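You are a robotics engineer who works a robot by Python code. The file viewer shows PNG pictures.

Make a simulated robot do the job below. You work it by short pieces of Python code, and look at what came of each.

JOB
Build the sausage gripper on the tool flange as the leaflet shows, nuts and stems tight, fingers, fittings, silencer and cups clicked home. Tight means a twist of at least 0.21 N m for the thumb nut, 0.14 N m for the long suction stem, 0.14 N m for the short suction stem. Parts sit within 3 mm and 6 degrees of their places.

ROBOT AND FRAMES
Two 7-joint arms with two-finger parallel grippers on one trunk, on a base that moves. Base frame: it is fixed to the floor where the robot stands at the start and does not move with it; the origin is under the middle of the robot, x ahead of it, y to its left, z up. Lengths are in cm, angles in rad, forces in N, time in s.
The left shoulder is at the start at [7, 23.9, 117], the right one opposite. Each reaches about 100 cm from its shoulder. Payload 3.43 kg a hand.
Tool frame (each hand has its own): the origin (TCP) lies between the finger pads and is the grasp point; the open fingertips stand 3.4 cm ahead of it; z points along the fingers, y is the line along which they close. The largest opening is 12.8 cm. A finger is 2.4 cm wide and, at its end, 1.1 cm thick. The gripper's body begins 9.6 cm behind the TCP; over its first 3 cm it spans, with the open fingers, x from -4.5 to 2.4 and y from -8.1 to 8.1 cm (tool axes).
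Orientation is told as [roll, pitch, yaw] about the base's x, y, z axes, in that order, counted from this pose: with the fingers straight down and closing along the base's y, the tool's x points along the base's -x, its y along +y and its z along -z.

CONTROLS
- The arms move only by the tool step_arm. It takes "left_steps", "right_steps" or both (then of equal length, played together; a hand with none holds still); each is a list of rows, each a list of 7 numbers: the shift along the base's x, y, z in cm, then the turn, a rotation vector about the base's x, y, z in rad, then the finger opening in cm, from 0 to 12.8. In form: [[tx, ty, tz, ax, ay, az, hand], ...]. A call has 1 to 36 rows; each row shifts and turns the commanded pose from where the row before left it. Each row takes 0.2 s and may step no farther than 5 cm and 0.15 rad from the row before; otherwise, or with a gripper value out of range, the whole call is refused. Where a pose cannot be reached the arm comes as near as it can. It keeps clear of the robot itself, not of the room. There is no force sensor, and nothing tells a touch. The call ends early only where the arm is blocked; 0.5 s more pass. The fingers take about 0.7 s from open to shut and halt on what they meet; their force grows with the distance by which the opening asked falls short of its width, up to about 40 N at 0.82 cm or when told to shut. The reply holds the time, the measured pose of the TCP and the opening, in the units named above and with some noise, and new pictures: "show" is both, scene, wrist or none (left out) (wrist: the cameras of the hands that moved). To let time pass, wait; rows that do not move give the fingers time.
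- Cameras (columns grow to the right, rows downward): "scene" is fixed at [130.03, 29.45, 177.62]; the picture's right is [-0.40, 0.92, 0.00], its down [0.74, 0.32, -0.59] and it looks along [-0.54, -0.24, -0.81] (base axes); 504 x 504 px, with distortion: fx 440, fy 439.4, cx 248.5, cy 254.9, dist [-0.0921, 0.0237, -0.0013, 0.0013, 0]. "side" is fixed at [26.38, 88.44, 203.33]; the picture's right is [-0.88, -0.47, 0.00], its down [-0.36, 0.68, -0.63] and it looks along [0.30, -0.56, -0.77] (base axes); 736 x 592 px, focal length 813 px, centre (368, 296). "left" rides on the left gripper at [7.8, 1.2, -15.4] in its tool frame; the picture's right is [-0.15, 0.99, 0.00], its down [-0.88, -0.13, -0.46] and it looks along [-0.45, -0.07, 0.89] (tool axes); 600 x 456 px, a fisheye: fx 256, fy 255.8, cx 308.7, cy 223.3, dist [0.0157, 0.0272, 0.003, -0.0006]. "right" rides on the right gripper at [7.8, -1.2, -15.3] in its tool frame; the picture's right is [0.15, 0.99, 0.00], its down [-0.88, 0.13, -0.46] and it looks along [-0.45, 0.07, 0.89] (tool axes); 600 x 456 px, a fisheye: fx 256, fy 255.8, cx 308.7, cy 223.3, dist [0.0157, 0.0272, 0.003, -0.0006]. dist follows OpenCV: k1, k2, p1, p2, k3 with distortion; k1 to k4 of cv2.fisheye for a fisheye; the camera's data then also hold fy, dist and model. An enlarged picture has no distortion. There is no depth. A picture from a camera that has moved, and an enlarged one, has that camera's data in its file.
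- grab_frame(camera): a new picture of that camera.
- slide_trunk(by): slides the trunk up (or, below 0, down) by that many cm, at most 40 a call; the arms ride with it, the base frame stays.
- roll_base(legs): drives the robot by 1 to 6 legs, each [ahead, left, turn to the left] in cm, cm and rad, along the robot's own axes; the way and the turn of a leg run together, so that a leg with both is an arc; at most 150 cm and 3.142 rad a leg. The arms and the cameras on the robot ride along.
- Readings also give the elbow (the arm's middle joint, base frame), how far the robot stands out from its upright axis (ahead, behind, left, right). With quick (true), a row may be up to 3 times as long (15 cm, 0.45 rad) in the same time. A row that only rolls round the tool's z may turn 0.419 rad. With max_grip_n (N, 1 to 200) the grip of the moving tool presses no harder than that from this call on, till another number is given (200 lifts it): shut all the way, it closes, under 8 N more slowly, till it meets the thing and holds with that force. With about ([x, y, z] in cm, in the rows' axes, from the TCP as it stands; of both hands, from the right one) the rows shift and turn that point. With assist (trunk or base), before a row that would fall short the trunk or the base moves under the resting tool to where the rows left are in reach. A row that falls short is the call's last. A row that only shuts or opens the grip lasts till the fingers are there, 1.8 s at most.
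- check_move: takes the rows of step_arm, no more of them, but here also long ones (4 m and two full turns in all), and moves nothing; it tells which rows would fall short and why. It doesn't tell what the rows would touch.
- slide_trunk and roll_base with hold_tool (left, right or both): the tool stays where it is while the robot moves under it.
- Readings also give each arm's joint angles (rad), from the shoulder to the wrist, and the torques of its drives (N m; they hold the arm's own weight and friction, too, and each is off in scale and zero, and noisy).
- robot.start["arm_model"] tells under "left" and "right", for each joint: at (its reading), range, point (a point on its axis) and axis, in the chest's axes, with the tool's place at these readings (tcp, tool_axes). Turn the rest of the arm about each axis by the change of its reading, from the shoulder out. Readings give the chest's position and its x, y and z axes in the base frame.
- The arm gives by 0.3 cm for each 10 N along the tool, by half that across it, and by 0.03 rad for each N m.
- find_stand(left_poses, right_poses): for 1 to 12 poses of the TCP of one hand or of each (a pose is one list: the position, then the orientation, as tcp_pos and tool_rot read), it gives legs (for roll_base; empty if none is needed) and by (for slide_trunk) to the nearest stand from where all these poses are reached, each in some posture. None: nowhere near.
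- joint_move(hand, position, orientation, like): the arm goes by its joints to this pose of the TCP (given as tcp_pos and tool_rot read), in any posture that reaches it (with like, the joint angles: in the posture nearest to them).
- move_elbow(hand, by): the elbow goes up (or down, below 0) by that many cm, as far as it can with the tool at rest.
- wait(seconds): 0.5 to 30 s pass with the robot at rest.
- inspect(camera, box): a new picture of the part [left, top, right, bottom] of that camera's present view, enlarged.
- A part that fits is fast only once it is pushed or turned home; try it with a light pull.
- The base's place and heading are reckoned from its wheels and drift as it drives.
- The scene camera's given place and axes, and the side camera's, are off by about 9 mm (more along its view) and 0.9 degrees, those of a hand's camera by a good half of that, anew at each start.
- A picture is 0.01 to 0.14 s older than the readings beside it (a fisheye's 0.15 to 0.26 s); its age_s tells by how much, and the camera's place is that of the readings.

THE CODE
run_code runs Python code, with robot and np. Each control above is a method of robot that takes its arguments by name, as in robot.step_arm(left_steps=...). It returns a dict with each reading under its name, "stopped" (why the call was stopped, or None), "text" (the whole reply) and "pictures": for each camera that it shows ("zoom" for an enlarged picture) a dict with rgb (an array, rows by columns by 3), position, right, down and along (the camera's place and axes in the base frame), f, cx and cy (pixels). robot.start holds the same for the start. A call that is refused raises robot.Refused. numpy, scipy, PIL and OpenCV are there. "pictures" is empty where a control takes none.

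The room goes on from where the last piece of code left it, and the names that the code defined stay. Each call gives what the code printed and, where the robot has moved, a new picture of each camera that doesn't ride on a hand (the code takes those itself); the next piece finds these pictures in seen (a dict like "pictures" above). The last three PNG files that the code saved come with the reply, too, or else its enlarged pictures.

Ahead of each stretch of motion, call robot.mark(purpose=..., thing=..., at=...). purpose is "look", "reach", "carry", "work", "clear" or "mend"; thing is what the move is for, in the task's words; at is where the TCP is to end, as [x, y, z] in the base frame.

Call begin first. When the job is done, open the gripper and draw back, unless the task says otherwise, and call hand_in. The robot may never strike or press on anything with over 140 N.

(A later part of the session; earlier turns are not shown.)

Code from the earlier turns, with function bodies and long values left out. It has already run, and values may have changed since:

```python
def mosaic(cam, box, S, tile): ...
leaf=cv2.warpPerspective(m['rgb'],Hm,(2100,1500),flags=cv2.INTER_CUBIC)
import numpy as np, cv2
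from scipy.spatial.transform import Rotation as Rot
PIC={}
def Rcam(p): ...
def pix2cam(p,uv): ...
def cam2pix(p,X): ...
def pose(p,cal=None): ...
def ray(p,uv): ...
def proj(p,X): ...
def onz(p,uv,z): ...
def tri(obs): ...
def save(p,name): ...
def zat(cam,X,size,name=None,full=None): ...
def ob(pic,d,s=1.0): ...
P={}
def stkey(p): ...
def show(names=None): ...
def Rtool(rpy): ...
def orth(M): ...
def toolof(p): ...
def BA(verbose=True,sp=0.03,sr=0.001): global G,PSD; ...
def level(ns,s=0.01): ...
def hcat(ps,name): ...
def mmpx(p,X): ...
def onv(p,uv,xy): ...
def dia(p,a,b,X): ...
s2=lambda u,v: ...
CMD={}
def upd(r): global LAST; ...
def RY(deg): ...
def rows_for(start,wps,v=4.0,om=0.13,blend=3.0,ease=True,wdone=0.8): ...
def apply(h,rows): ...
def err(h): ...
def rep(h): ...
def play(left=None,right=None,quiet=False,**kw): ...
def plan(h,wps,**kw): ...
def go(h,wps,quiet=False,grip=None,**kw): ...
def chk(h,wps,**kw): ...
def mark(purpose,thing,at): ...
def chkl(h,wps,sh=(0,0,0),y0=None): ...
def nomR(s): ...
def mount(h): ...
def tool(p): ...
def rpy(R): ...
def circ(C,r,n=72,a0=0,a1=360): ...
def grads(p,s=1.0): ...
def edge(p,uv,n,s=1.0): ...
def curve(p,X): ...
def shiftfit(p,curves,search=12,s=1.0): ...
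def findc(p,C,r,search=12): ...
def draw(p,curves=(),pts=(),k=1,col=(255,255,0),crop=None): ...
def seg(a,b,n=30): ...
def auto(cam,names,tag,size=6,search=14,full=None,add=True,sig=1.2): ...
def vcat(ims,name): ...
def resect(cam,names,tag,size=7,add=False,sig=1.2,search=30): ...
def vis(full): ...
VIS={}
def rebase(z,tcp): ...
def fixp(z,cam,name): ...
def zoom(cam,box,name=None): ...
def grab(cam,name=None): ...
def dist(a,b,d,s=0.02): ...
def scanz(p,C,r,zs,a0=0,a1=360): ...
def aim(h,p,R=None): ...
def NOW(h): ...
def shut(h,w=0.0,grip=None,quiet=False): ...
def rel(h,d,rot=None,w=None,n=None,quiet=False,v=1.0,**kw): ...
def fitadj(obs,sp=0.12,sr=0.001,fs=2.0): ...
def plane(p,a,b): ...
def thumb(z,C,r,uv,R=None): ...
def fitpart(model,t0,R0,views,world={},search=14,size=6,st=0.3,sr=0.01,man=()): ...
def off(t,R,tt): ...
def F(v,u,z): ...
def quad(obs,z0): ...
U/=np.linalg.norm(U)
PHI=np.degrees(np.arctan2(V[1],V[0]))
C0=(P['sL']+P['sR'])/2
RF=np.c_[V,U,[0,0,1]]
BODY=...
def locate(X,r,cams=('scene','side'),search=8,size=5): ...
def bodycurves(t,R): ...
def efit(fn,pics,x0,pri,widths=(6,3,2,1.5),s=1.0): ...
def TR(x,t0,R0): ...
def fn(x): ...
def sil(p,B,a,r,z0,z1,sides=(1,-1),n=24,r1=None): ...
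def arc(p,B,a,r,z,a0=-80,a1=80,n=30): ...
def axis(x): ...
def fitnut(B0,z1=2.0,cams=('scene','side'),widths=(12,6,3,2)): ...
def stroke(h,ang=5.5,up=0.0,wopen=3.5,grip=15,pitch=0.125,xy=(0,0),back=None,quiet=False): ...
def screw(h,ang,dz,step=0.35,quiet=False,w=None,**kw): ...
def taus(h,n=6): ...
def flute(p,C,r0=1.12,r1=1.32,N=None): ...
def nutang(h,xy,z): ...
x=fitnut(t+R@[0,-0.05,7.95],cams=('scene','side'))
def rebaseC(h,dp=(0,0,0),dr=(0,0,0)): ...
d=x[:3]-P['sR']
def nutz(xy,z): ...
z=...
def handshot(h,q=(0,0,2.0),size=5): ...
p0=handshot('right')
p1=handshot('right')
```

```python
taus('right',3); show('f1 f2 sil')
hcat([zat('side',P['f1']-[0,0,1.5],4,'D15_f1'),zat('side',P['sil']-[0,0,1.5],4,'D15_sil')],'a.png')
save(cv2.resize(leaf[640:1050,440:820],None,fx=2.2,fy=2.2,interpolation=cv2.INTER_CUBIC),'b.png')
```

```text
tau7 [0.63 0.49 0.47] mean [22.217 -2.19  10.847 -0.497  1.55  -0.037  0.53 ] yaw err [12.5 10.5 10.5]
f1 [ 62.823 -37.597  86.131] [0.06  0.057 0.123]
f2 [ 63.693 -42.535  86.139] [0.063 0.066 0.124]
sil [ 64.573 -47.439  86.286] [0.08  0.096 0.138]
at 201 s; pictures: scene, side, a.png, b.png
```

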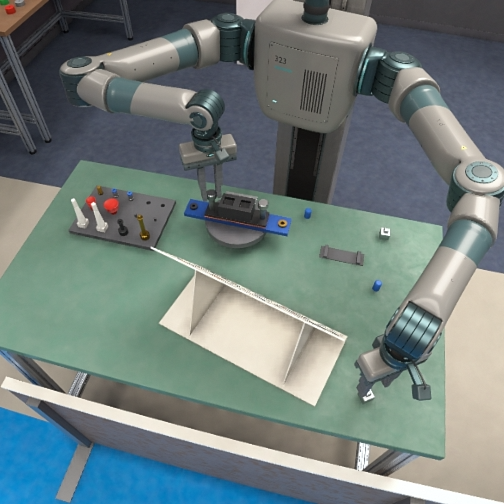

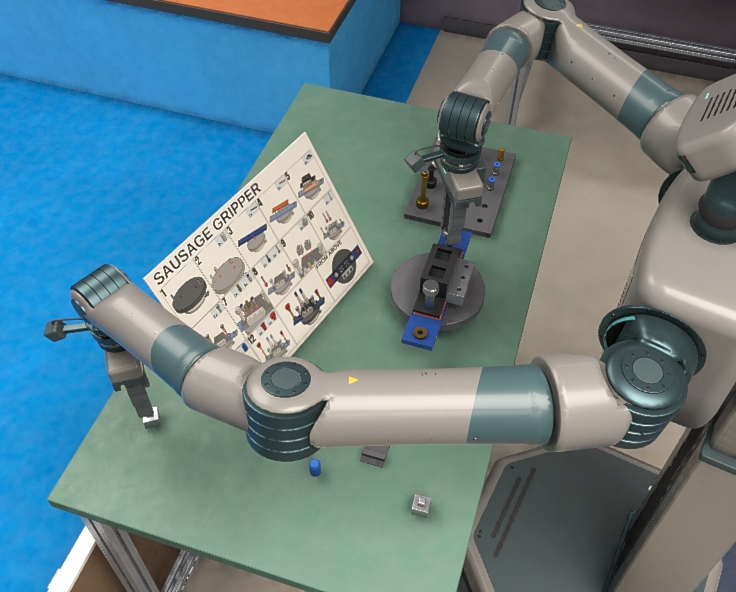

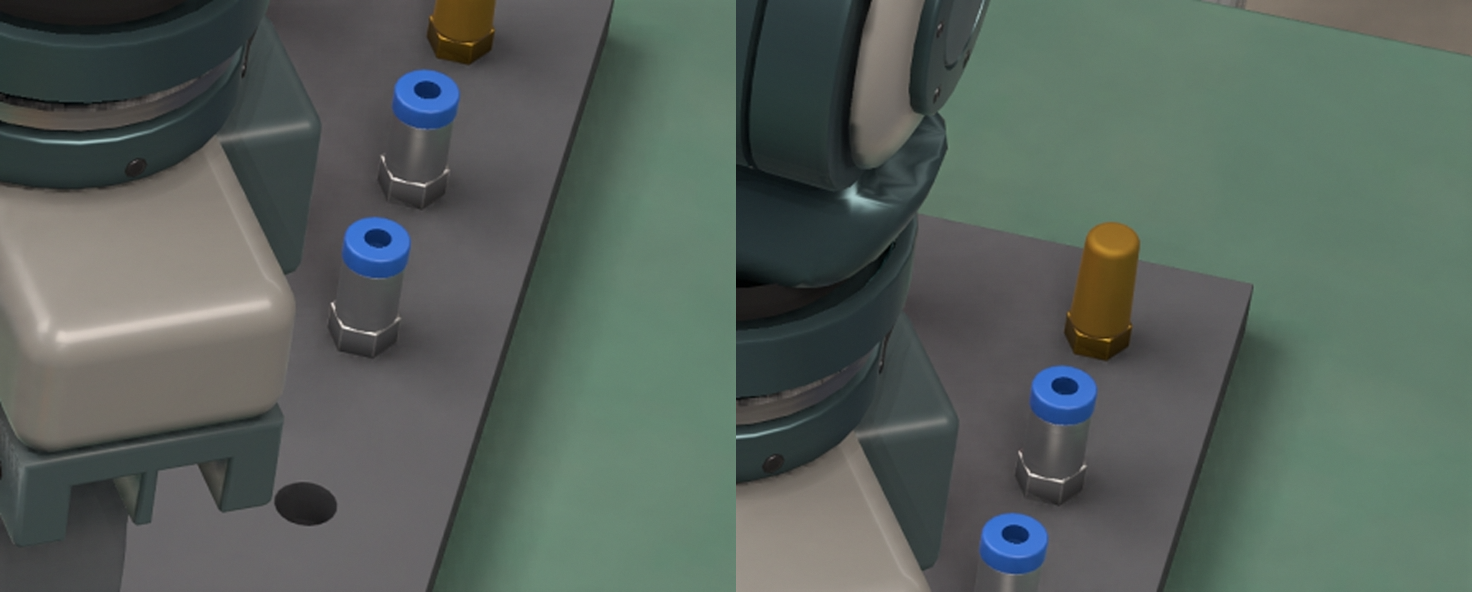

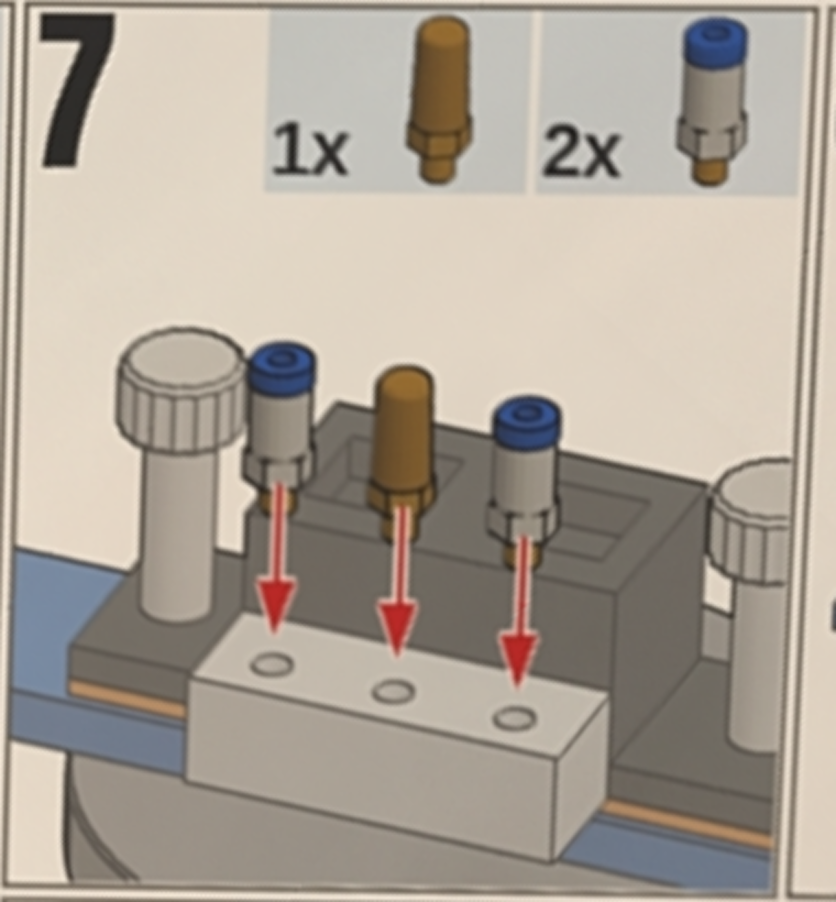

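```python
rebaseC('right',(0,-0.05,-0.05),(0,0,0.004))
c=CMD['right'][0]; mark('clear','second thumb nut',c+[0,0,4]); shut('right',3.8,quiet=True)
tg=np.r_[P['f1'][:2],87.3]; mark('reach','fitting',tg)
wp=[(np.r_[c[:2],102],-125,3.8),(np.r_[tg[:2]+[-0.5,4],98],-35,3),(np.r_[tg[:2],93],PHI-30,2.6),(tg,PHI-30,2.6)]
go('right',wp,om=0.128,blend=2)
a=resect('right','f1 f2 T1 T2 cupL','R16');print(tg)
hcat([zat('right',P['f1']-[0,0,1],5),grab('right')],'a.png');save(a,'b.png')
sb=zat('scene',C0+[0,0,5],8,'S11');db=zat('side',C0+[0,0,5],14,'D11')
x=efit(fn,[sb,db],np.array([0.093,-0.046,0.049,0,0,0]),[.2,.2,.2,.002,.002,.02],widths=(4,3,2));print(x*[1,1,1,1000,1000,1000])
```

```text
right p [ 62.97 -37.52  87.1 ] rpy [ 0.004 -0.001] -19.77 w 2.59 | err [ 0.147  0.077 -0.2  ] [ 3.422 -2.3    3.406] | q [ 1.35  1.2  -1.48  2.14 -1.7   1.51 -1.86] tau [15.97  2.19 11.11  0.38  0.05  0.29  0.17]
R16 adj [-0.136  0.03  -0.046 -0.062 -0.13   0.184] res {'f1': 3.0, 'f2': 0.5, 'T1': 0.1, 'T2': 4.9, 'cupL': 0.9}
 vision tcp [ 62.949 -37.657  87.155] rpy [ 2.083 -1.22 ] -19.83 | -cmd [ 0.126 -0.059 -0.145] [ 1.543 -1.856  2.334] | -read [-0.021 -0.137  0.055] | -cam [-0.021 -0.137  0.055]
[ 62.823 -37.597  87.3  ]
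efit med 0.43 used 522 / 552
[ 0.092 -0.041  0.044 -1.584 -0.622  0.756]
at 206 s; pictures: scene, side, a.png, b.png
```

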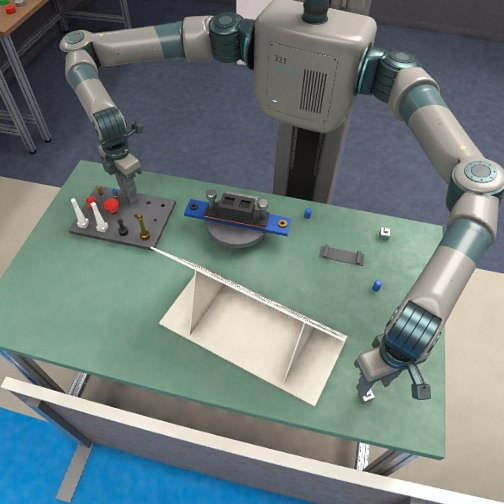

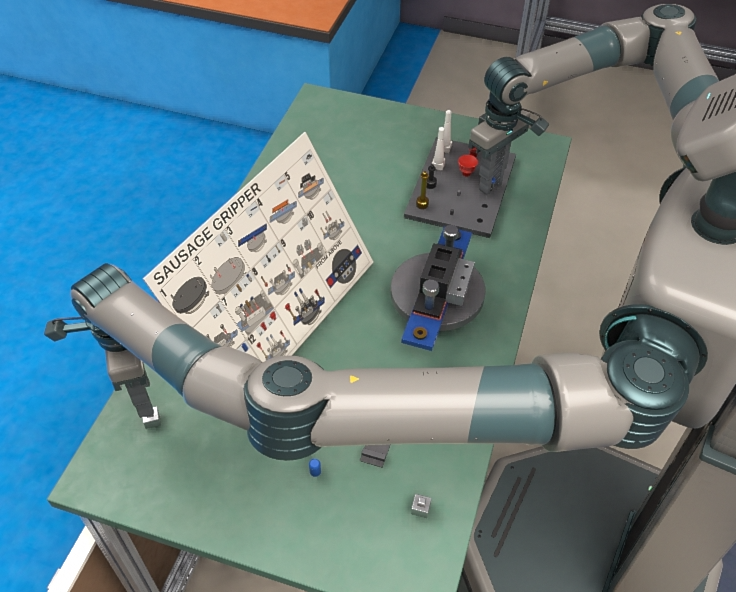

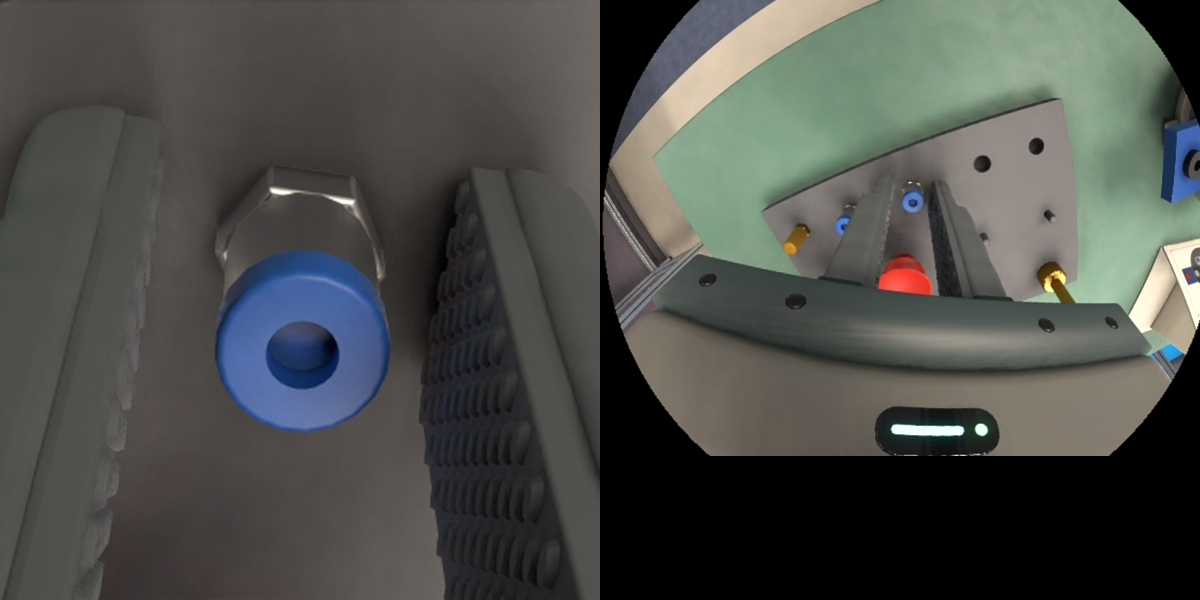

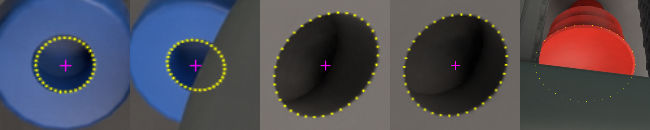

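```python
z=zat('right',P['f1']-[0,0,1],5,'r'); q=onz(z,[(271,166),(356,177)],83.39); e=q[1]-q[0]; print(q,np.linalg.norm(e),'edge dir',np.degrees(np.arctan2(e[1],e[0])),'rel centre',q-P['f1'],np.degrees(np.arctan2(*(q-P['f1'])[:,1::-1].T)))
hexp=lambda C,a,R_=.8:np.vstack([seg(C+R_*np.array([np.cos(np.radians(a+60*i)),np.sin(np.radians(a+60*i)),0]),C+R_*np.array([np.cos(np.radians(a+60*i+60)),np.sin(np.radians(a+60*i+60)),0]),10) for i in range(6)])
im=[draw(PIC['D15_sil'],[hexp(np.r_[P[k][:2],83.39],a) for k in('f2','sil')],k=2)[400:1100,450:950] for a in(PHI,PHI+30)]
hcat(im+[cv2.resize(leaf[1300:1420,1490:1690],None,fx=4,fy=4,interpolation=cv2.INTER_CUBIC)],'a.png')
```

```text
[[ 62.095 -37.709  83.39 ]
 [ 62.349 -36.963  83.39 ]] 0.7880259615394557 edge dir 71.2220384878641 rel centre [[-0.728 -0.112 -2.741]
 [-0.474  0.634 -2.741]] [-171.28   126.765]
at 206 s; pictures: a.png
```

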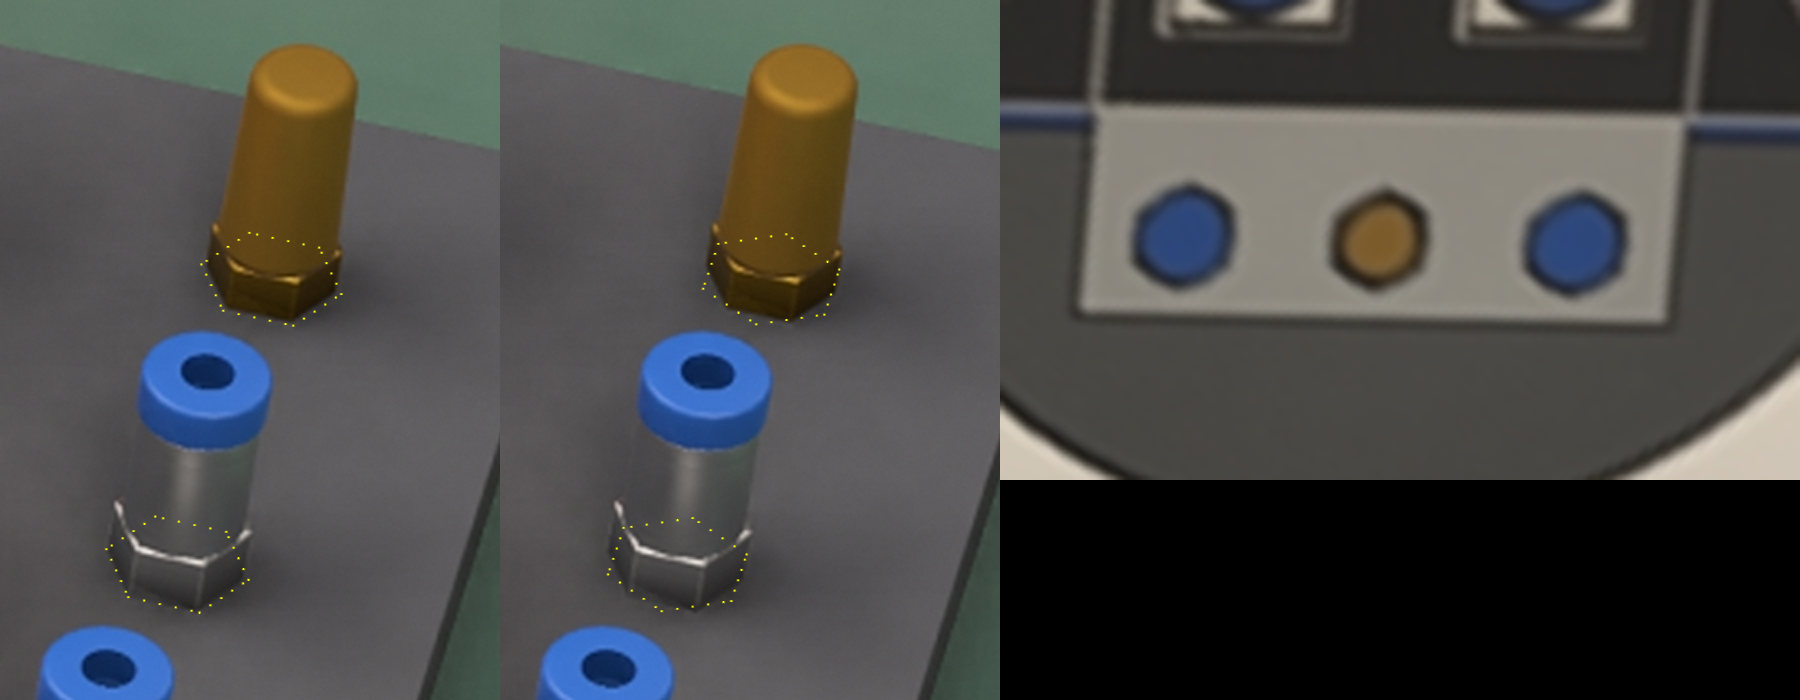

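```python
TB,RB=TR(x,F(0,0,1.52),RF)
for m in('m1','m2','m3'): P[m.upper()+'p']=TB+RB@np.array(BODY[m][0])
p,R=aim('right',np.r_[P['f1'][:2],87.17],PHI)
go('right',[(p,R,2.1)],quiet=True)
a=resect('right','f1 f2 T1 T2','R17'); t,R=VIS['right']; held=R.T@(P['f1']-t); print('top in tool',held)
shut('right',0,grip=40)
c=CMD['right'][0]; hz=t[2]-83.37; tg=np.r_[P['M3p'][:2],P['M3p'][2]+hz+1.5]; e=np.array([0.05,0.05,0.])
mark('carry','fitting',tg)
wp=[(c+[0,0,4],None,None),(np.r_[c[:2]+[-3,6],101],None,None),(np.r_[tg[:2]+[-0.5,-1],101.5],None,None),(tg+[0,0,2]-e,None,None),(tg-e,None,None)]
go('right',wp,v=3.5,blend=2)
a=resect('right','M1p M2p Y K','R18'); t,R=VIS['right']
hcat([zat('right',tg-[0,0,3.5],6,'r'),zat('scene',tg-[0,0,3.5],6,'s'),zat('side',tg-[0,0,4.5],6,'d')],'a.png');save(a,'b.png')
```

```text
R17 adj [-0.034 -0.025 -0.099 -0.087 -0.104  0.455] res {'f1': 0.9, 'f2': 1.1, 'T1': 1.5, 'T2': 6.3}
 vision tcp [ 62.559 -37.635  87.188] rpy [-0.331  2.436] 9.91 | -cmd [-0.137 -0.097 -0.127] [0.796 0.485 0.132] | -read [-0.051 -0.055  0.078] | -cam [-0.051 -0.055  0.078]
top in tool [-0.269 -0.008  1.056]
right p [ 62.59 -37.57  87.11] rpy [0.    0.005] 9.97 w 1.39 | err [-0.106 -0.032 -0.205] [0.679 3.068 1.137] | q [ 1.35  1.21 -1.48  2.15 -1.7   1.52 -2.37] tau [15.68  1.28 11.13  0.41  0.2   0.23  0.14]
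right p [55.23 -2.28 96.92] rpy [0.    0.005] 9.97 w 1.37 | err [ 0.076 -0.219 -0.074] [0.679 3.068 1.137] | q [ 1.6   0.33 -1.48  2.26 -1.49  1.63 -1.38] tau [22.89 -1.19 10.43 -1.    0.19  0.23  0.01]
R18 adj [ 0.178  0.003 -0.008  0.04   0.531  0.326] res {'M1p': 0.4, 'M2p': 0.2, 'Y': 0.4, 'K': 1.8}
 vision tcp [55.169 -2.103 96.928] rpy [-0.366  2.493] 9.95 | -cmd [ 0.015 -0.042 -0.066] [0.751 0.535 0.75 ] | -read [-0.061  0.177  0.008] | -cam [-0.061  0.177  0.008]
at 213 s; pictures: scene, side, a.png, b.png
```

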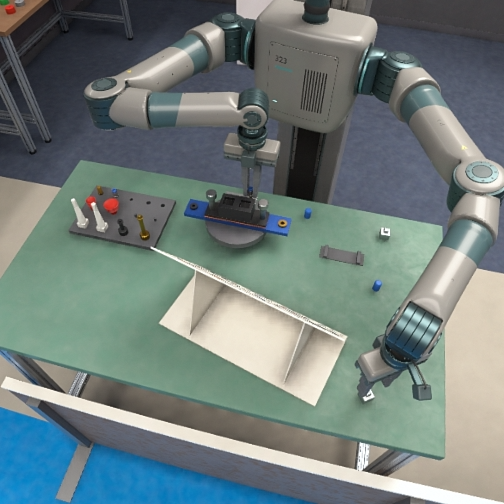

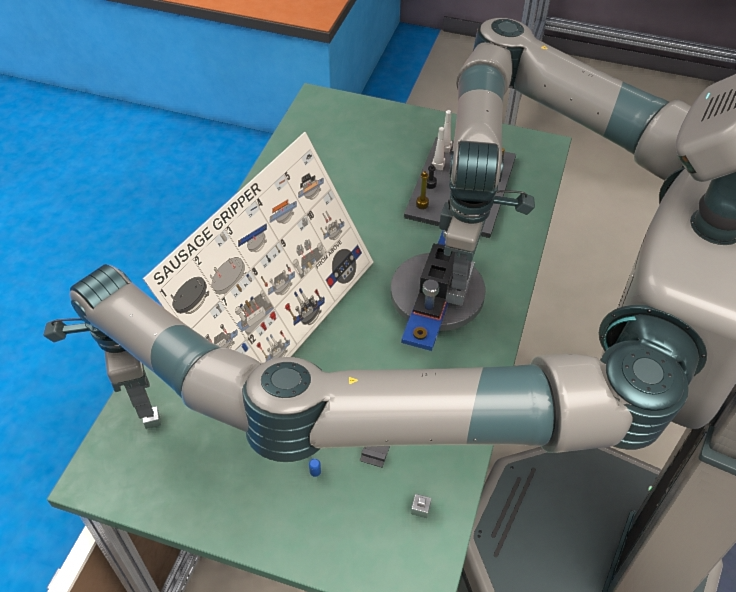

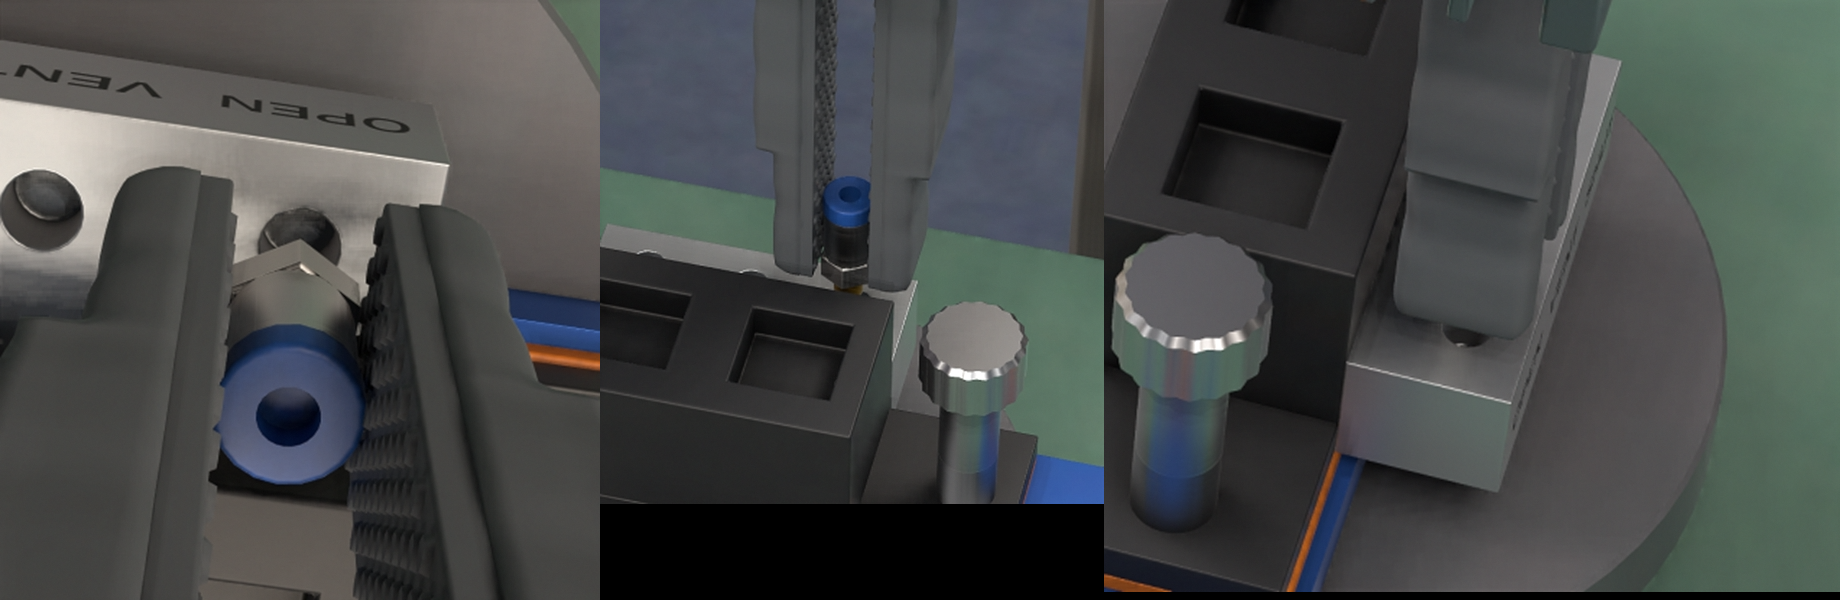

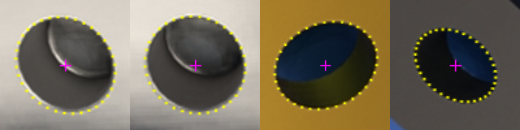

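```python
def fittop(guess,r=.275,cams=('right','scene'),search=(25,8)):
    Z=[zat(c,guess,5) for c in cams]; uv=[findc(z,guess,r,s)[0] for z,s in zip(Z,search)]
    X,e=tri(list(zip(Z,uv))); t,R=VIS['right']; print('top',X,'miss',e,'in tool',R.T@(X-t))
    return X,Z,uv
X,Z,uv=fittop(t+R@held); port=P['M3p']; print('off',RF.T@(X-port),'hex bottom above',X[2]-2.76-port[2])
cs=[circ(X,.275),circ(X,.7),hexp(X-[0,0,2.76],PHI,.78),circ(port,.48),circ(X-[0,0,3.3],.42)]
hcat([draw(Z[0],cs),draw(Z[1],cs,k=3)[550:1150,450:1050]],'a.png')
```

```text
top [55.415 -2.083 95.968] miss [0.027 0.027] in tool [-0.247 -0.022  0.959]
off [ 0.195 -0.107  4.292] hex bottom above 1.5320673992948315
at 213 s; pictures: a.png
```

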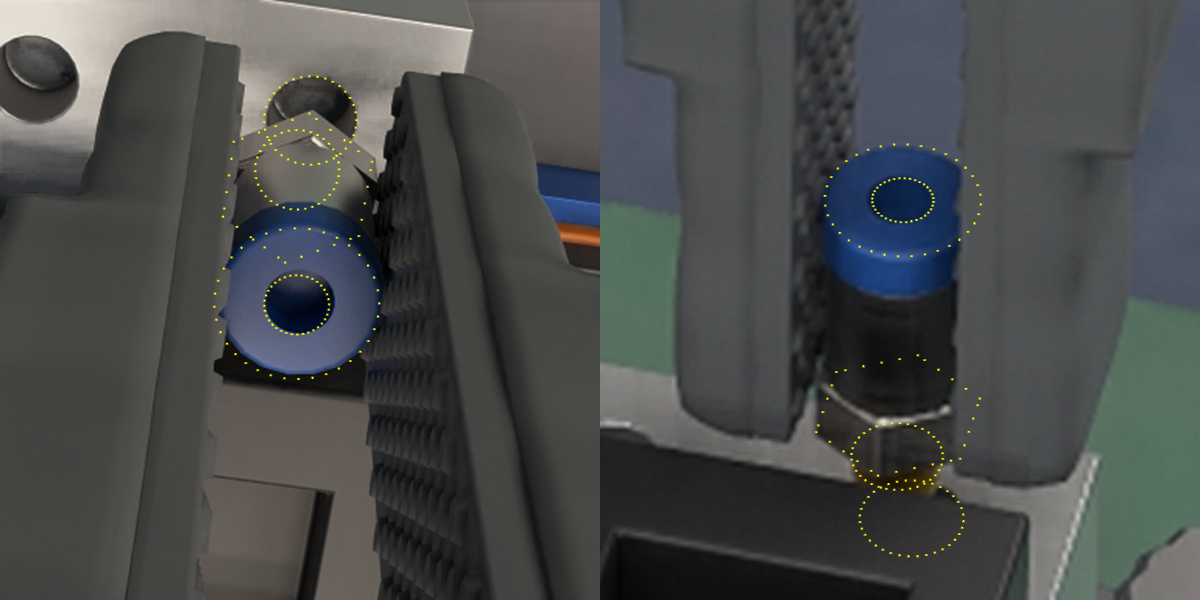

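```python
d=X-port; held=R.T@(X-t); mark('carry','fitting',np.r_[port[:2],95.4])
rel('right',[-d[0]*0.9,-d[1]*0.9,-0.6],n=2)
def look_fit(port,names,H=2.76,r=.275,hexr=.78,show=True):
    global t,R,X
    resect('right',names,'Rx'); t,R=VIS['right']
    X,Z,uv=fittop(t+R@held,r); print('off v,u',(RF.T@(X-port))[:2],'shoulder above %.3f'%(X[2]-H-port[2]),'cmd z - top %.3f'%(CMD['right'][0][2]-X[2]))
    cs=[circ(X,r),hexp(X-[0,0,H],PHI,hexr),circ(port,.48)]
    hcat([draw(Z[0],cs),draw(Z[1],cs,k=3)[550:1150,450:1050]],'a.png'); return X-port
d=look_fit(port,'M1p M2p Y K')
```

```text
right p [54.96 -2.04 96.3 ] rpy [-0.001  0.005] 9.97 w 1.37 | err [-0.005 -0.043 -0.094] [-0.306  2.895  1.14 ] | q [ 1.59  0.33 -1.49  2.26 -1.5   1.62 -1.38] tau [22.39 -1.5   9.92 -0.84 -0.02  0.19  0.23]
Rx adj [-0.113  0.054 -0.088  0.035  0.003  0.125] res {'M1p': 0.7, 'M2p': 0.5, 'Y': 0.4, 'K': 0.8}
 vision tcp [55.003 -2.145 96.403] rpy [0.071 2.838] 9.93 | -cmd [ 0.038 -0.148  0.009] [1.122 0.95  0.412] | -read [ 0.043 -0.105  0.103] | -cam [ 0.043 -0.105  0.103]
top [55.246 -2.087 95.402] miss [0.019 0.019] in tool [-0.252  0.015  1.   ]
off v,u [ 0.027 -0.082] shoulder above 0.966 cmd z - top 0.992
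at 214 s; pictures: scene, side, a.png
```

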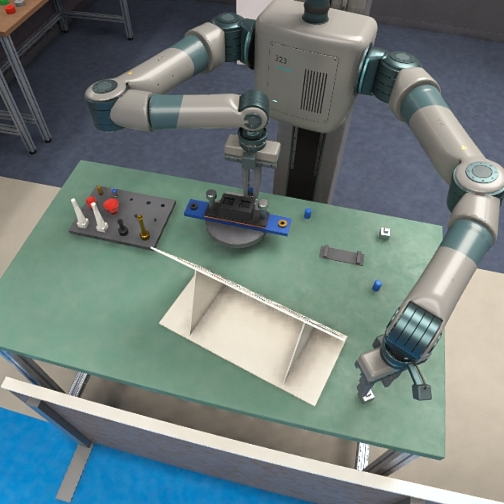

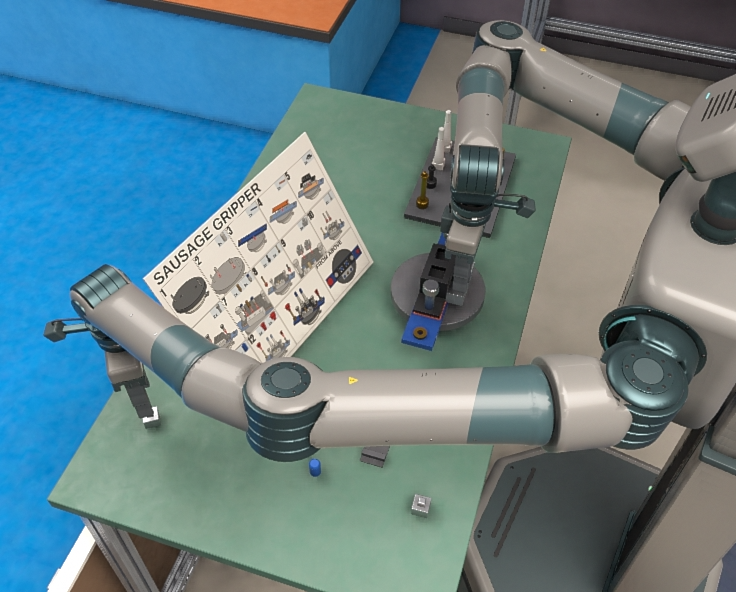

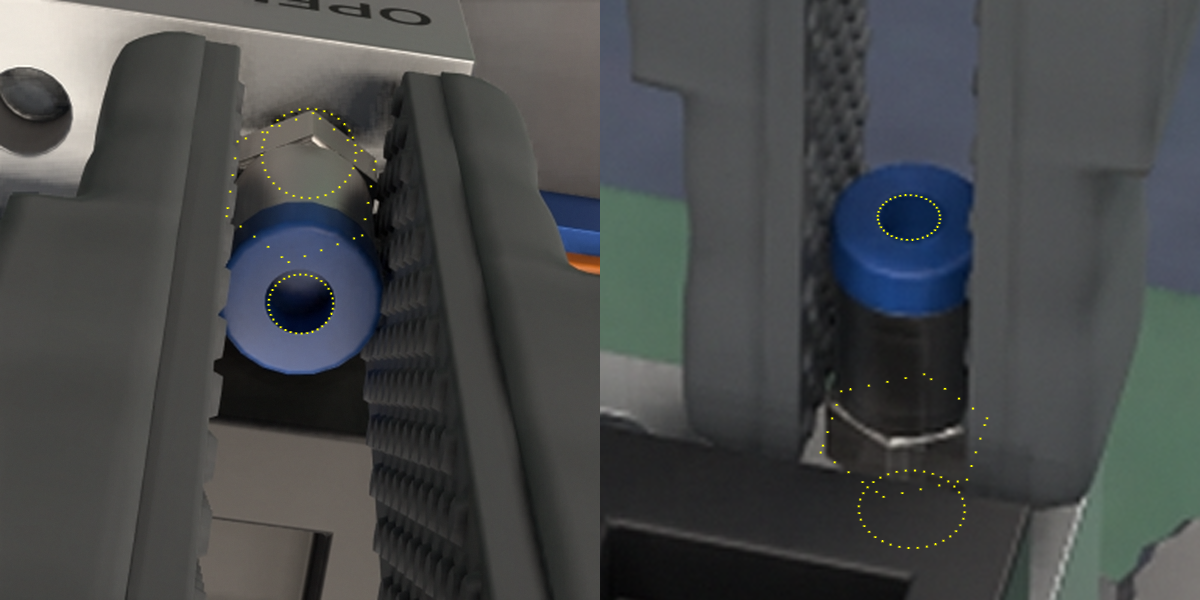

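```python
mark('work','fitting',np.r_[port[:2],95.4])
s=0.06*U
play(right=[[s[0],s[1],-0.1,0,0,0,0],[0,0,-0.3,0,0,0,0],[0,0,-0.35,0,0,0,0],[0,0,-0.3,0,0,0,0]])
d=look_fit(port,'M1p M2p Y K')
```

```text
right p [55.05 -2.07 95.49] rpy [-0.002  0.003] 9.8 w 1.37 | err [ 0.096 -0.132  0.146] [-0.945  0.754 -1.857] | q [ 1.58  0.32 -1.5   2.26 -1.52  1.62 -1.37] tau [20.56 -1.56  9.79 -1.1  -0.2  -0.15  0.07]
Rx adj [ 0.072 -0.035 -0.058  0.092  0.666 -0.072] res {'M1p': 1.1, 'M2p': 0.7, 'Y': 2.0, 'K': 0.9}
 vision tcp [54.968 -2.01  95.525] rpy [-3.11   2.688] 9.86 | -cmd [ 0.014 -0.072  0.181] [-1.985  0.256 -0.755] | -read [-0.082  0.06   0.035] | -cam [-0.082  0.06   0.035]
top [55.205 -1.976 94.555] miss [0.002 0.002] in tool [-0.242 -0.004  0.969]
off v,u [0.007 0.035] shoulder above 0.119 cmd z - top 0.789
at 215 s; pictures: scene, side, a.png
```

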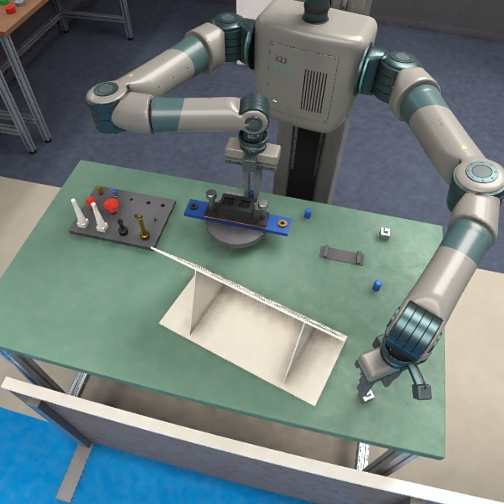

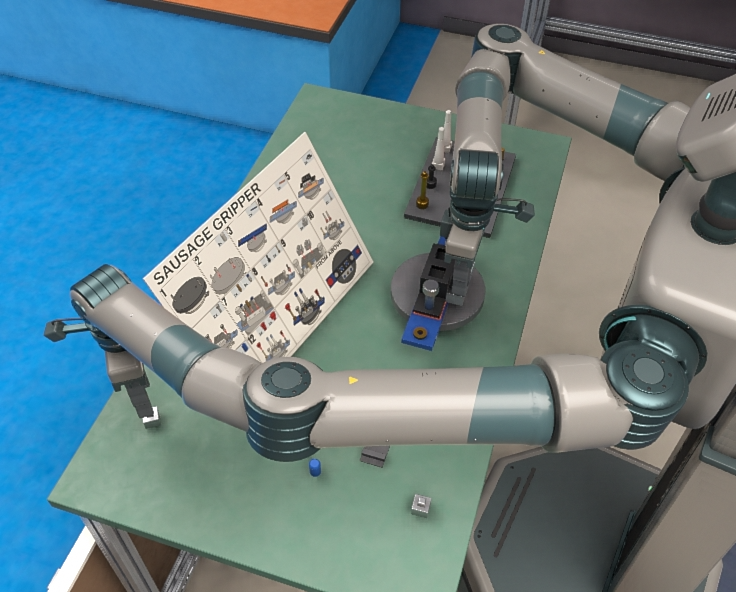

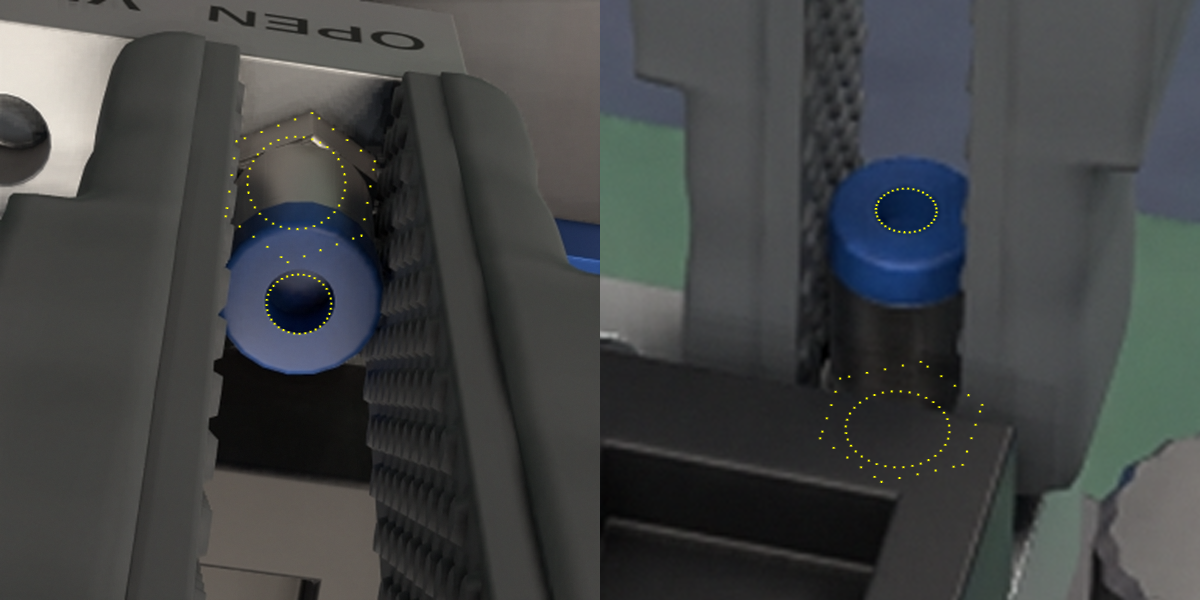

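```python
rel('right',[0,0,-0.55],n=3)
d=look_fit(port,'M1p M2p Y K')
```

```text
right p [55.04 -2.07 95.49] rpy [-0.002  0.002] 9.8 w 1.37 | err [ 0.086 -0.132  0.696] [-0.774 -0.231 -1.857] | q [ 1.57  0.33 -1.51  2.26 -1.53  1.62 -1.38] tau [16.84 -2.01  5.87 -1.58 -0.73 -0.19  0.06]
Rx adj [ 0.05  -0.059 -0.023  0.191  0.575 -0.183] res {'M1p': 1.0, 'M2p': 0.9, 'Y': 1.2, 'K': 0.8}
 vision tcp [54.959 -2.035 95.483] rpy [-3.013  1.29 ] 9.87 | -cmd [ 0.004 -0.097  0.688] [-1.65  -1.105 -0.524] | -read [-0.081  0.035 -0.007] | -cam [-0.081  0.035 -0.007]
top [55.192 -1.991 94.522] miss [0.005 0.005] in tool [-0.239  0.006  0.96 ]
off v,u [-0.008  0.022] shoulder above 0.086 cmd z - top 0.272
at 216 s; pictures: scene, side, a.png
```

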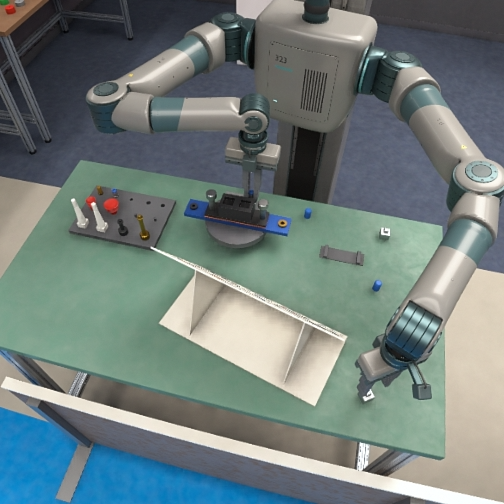

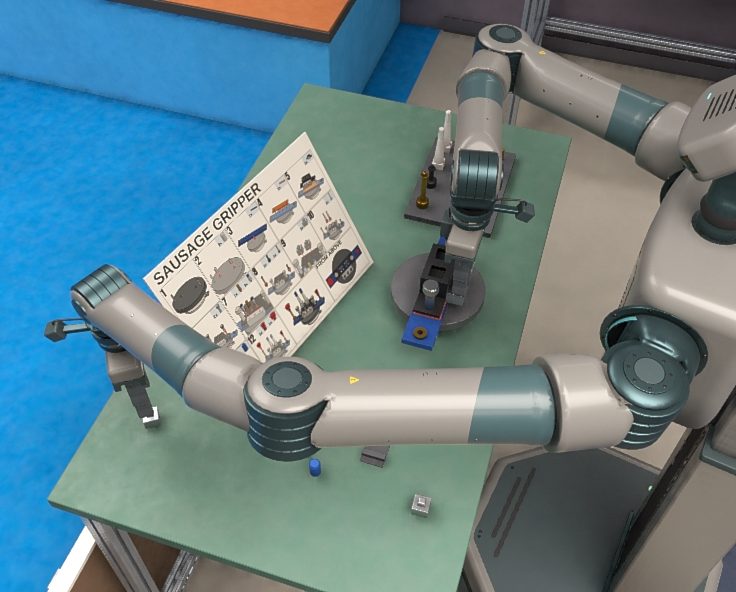

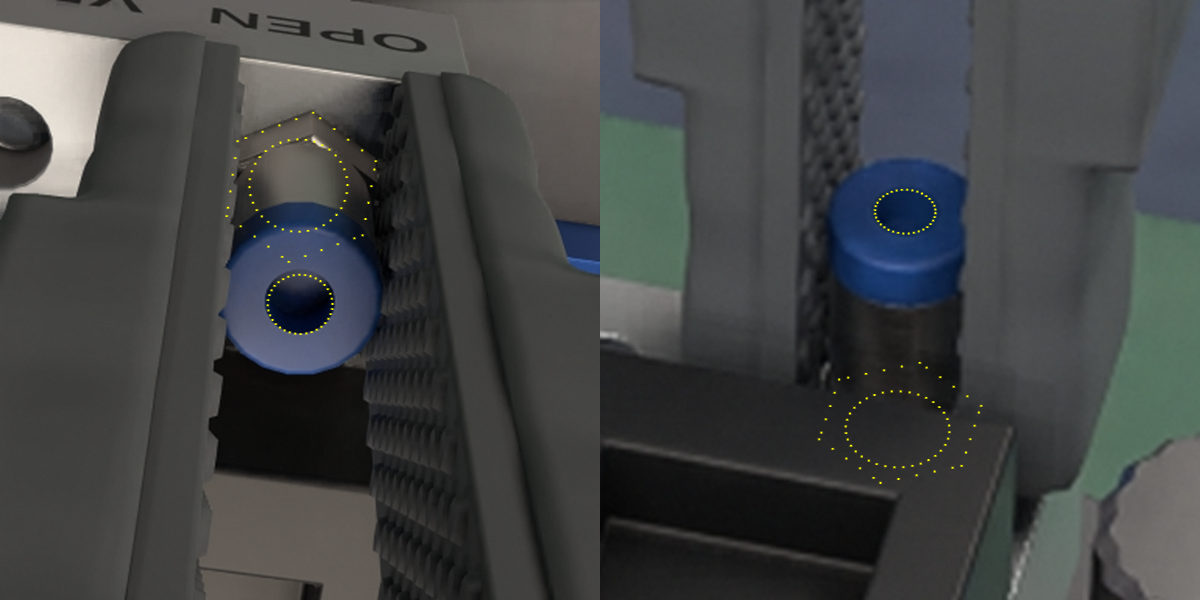

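```python
rel('right',[0,0,-0.35],n=2)
d=look_fit(port,'M1p M2p Y K'); ztop=X[2]
rel('right',[0,0,ztop+0.98+0.28-CMD['right'][0][2]],n=4)
d=look_fit(port,'M1p M2p Y K')
```

```text
right p [55.04 -2.07 95.49] rpy [-0.001  0.002] 10.03 w 1.37 | err [ 0.086 -0.132  1.046] [ 0.212 -0.06   2.141] | q [ 1.57  0.33 -1.5   2.26 -1.53  1.62 -1.38] tau [13.21 -1.43  2.43 -1.56 -1.1  -0.01  0.07]
Rx adj [ 0.051 -0.059 -0.031  0.086  0.667 -0.191] res {'M1p': 0.8, 'M2p': 1.0, 'Y': 1.6, 'K': 2.7}
 vision tcp [54.956 -2.033 95.49 ] rpy [-2.921  1.199] 9.88 | -cmd [ 0.001 -0.095  1.046] [-1.543 -1.179 -0.474] | -read [-0.084  0.037  0.   ] | -cam [-0.084  0.037  0.   ]
top [55.195 -1.991 94.524] miss [0.002 0.002] in tool [-0.244  0.003  0.966]
off v,u [-0.006  0.021] shoulder above 0.088 cmd z - top -0.080
right p [55.05 -2.08 95.49] rpy [-0.002  0.002] 9.85 w 1.35 | err [ 0.096 -0.142 -0.294] [-0.773 -0.232 -0.857] | q [ 1.57  0.33 -1.5   2.27 -1.52  1.62 -1.37] tau [24.81 -1.75 12.8  -0.14  0.79  0.17  0.18]
Rx adj [ 0.053 -0.056 -0.025  0.152  0.607 -0.185] res {'M1p': 0.7, 'M2p': 0.9, 'Y': 1.0, 'K': 0.7}
 vision tcp [54.97  -2.041 95.486] rpy [-0.962  4.149] 9.89 | -cmd [ 0.016 -0.103 -0.298] [-0.12   2.064 -0.22 ] | -read [-0.08   0.039 -0.004] | -cam [-0.08   0.039 -0.004]
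top [55.202 -1.991 94.529] miss [0.008 0.008] in tool [-0.241  0.011  0.957]
off v,u [0.001 0.021] shoulder above 0.092 cmd z - top 1.256
at 218 s; pictures: scene, side, a.png
```

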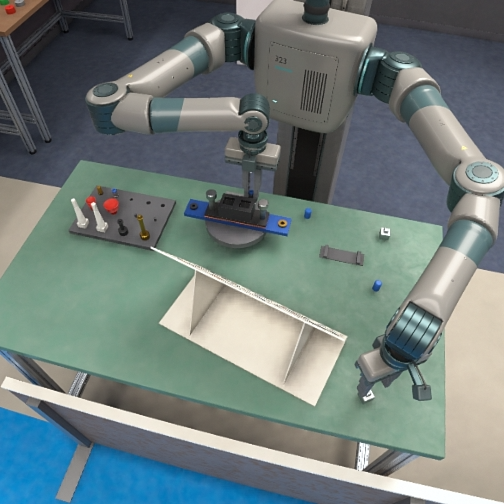

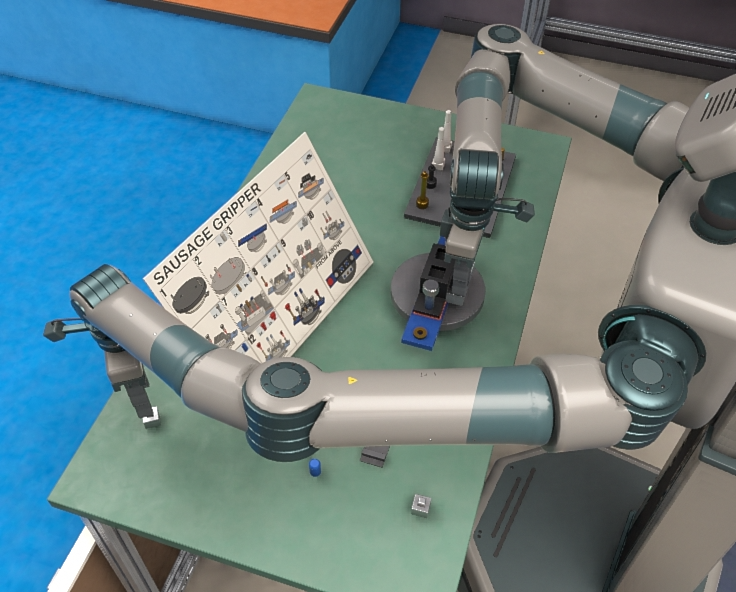

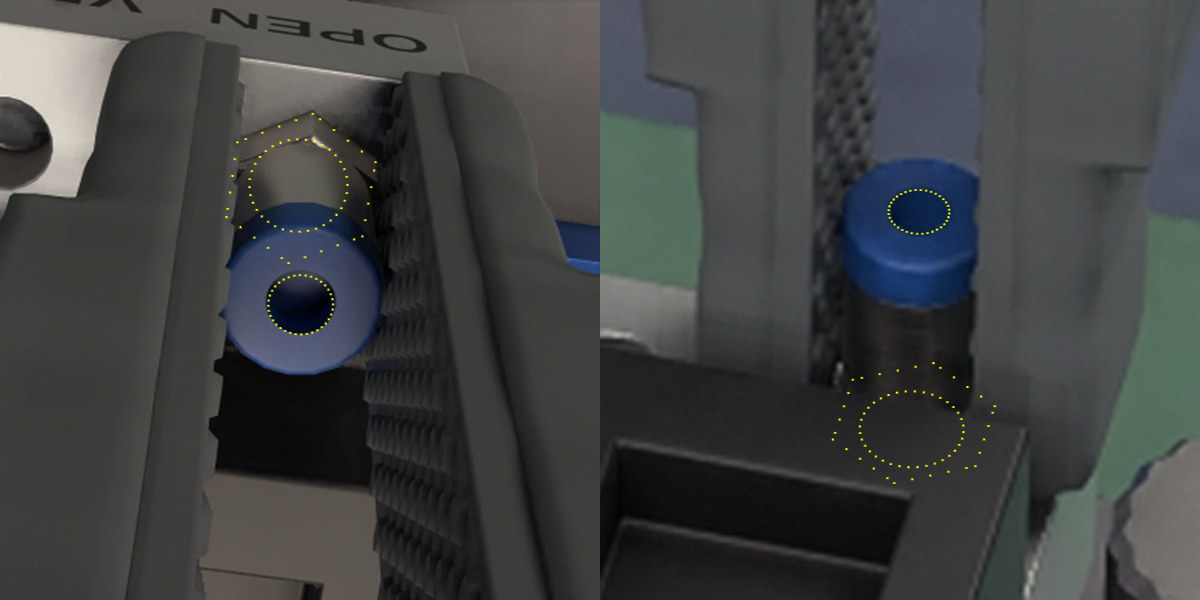

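```python
def fetch_small(name,thing,port,topz_names,wrel=2.0,H=2.83):
    global held,t,R,hz
    c=CMD['right'][0]; mark('clear','fitting',c+[0,0,5]); shut('right',wrel,quiet=True)
    tg=np.r_[P[name][:2],87.25]; mark('reach',thing,tg)
    wp=[(np.r_[c[:2],101],None,wrel),(np.r_[tg[:2]+[-2,6],99],None,2.6),(np.r_[tg[:2],92],None,2.6),(tg,PHI,2.5)]
    go('right',wp,blend=2)
    a=resect('right',topz_names,'Rx'); t,R=VIS['right']; held=R.T@(P[name]-t); print('top in tool',held)
    hcat([zat('right',P[name]-[0,0,1],5),a],'b.png')
fetch_small('f2','second fitting',P['M1p'],'f2 T1 T2')
if abs(held[1])<0.13 and abs(held[0])<0.3 and abs(t[2]-87.17)<0.15:
    shut('right',0,grip=40); gripped=True
else: gripped=False
print(gripped)
```

```text
right p [ 63.72 -42.55  87.25] rpy [-0.001  0.002] 10.08 w 2.61 | err [ 0.027 -0.015  0.   ] [-1.334  1.795  0.807] | q [ 1.38  1.27 -1.51  2.06 -1.68  1.49 -2.53] tau [14.84  1.68 11.28  0.35 -0.06  0.37  0.15]
Rx adj [-0.059 -0.096  0.062  0.128 -0.178 -0.08 ] res {'f2': 6.5, 'T1': 0.7, 'T2': 3.1}
 vision tcp [ 63.684 -42.627  87.151] rpy [-0.581  2.426] 10.1 | -cmd [-0.009 -0.092 -0.099] [-0.996  2.287  1.106] | -read [-0.036 -0.077 -0.099] | -cam [-0.036 -0.077 -0.099]
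top in tool [-0.028  0.09   1.012]
right p [ 63.68 -42.53  87.23] rpy [-0.001  0.002] 10.08 w 1.4 | err [-0.013  0.005 -0.02 ] [-1.334  1.795  0.807] | q [ 1.37  1.27 -1.51  2.06 -1.68  1.49 -2.53] tau [14.4   1.7  11.78  0.3   0.04  0.26  0.1 ]
True
at 224 s; pictures: scene, side, b.png
```

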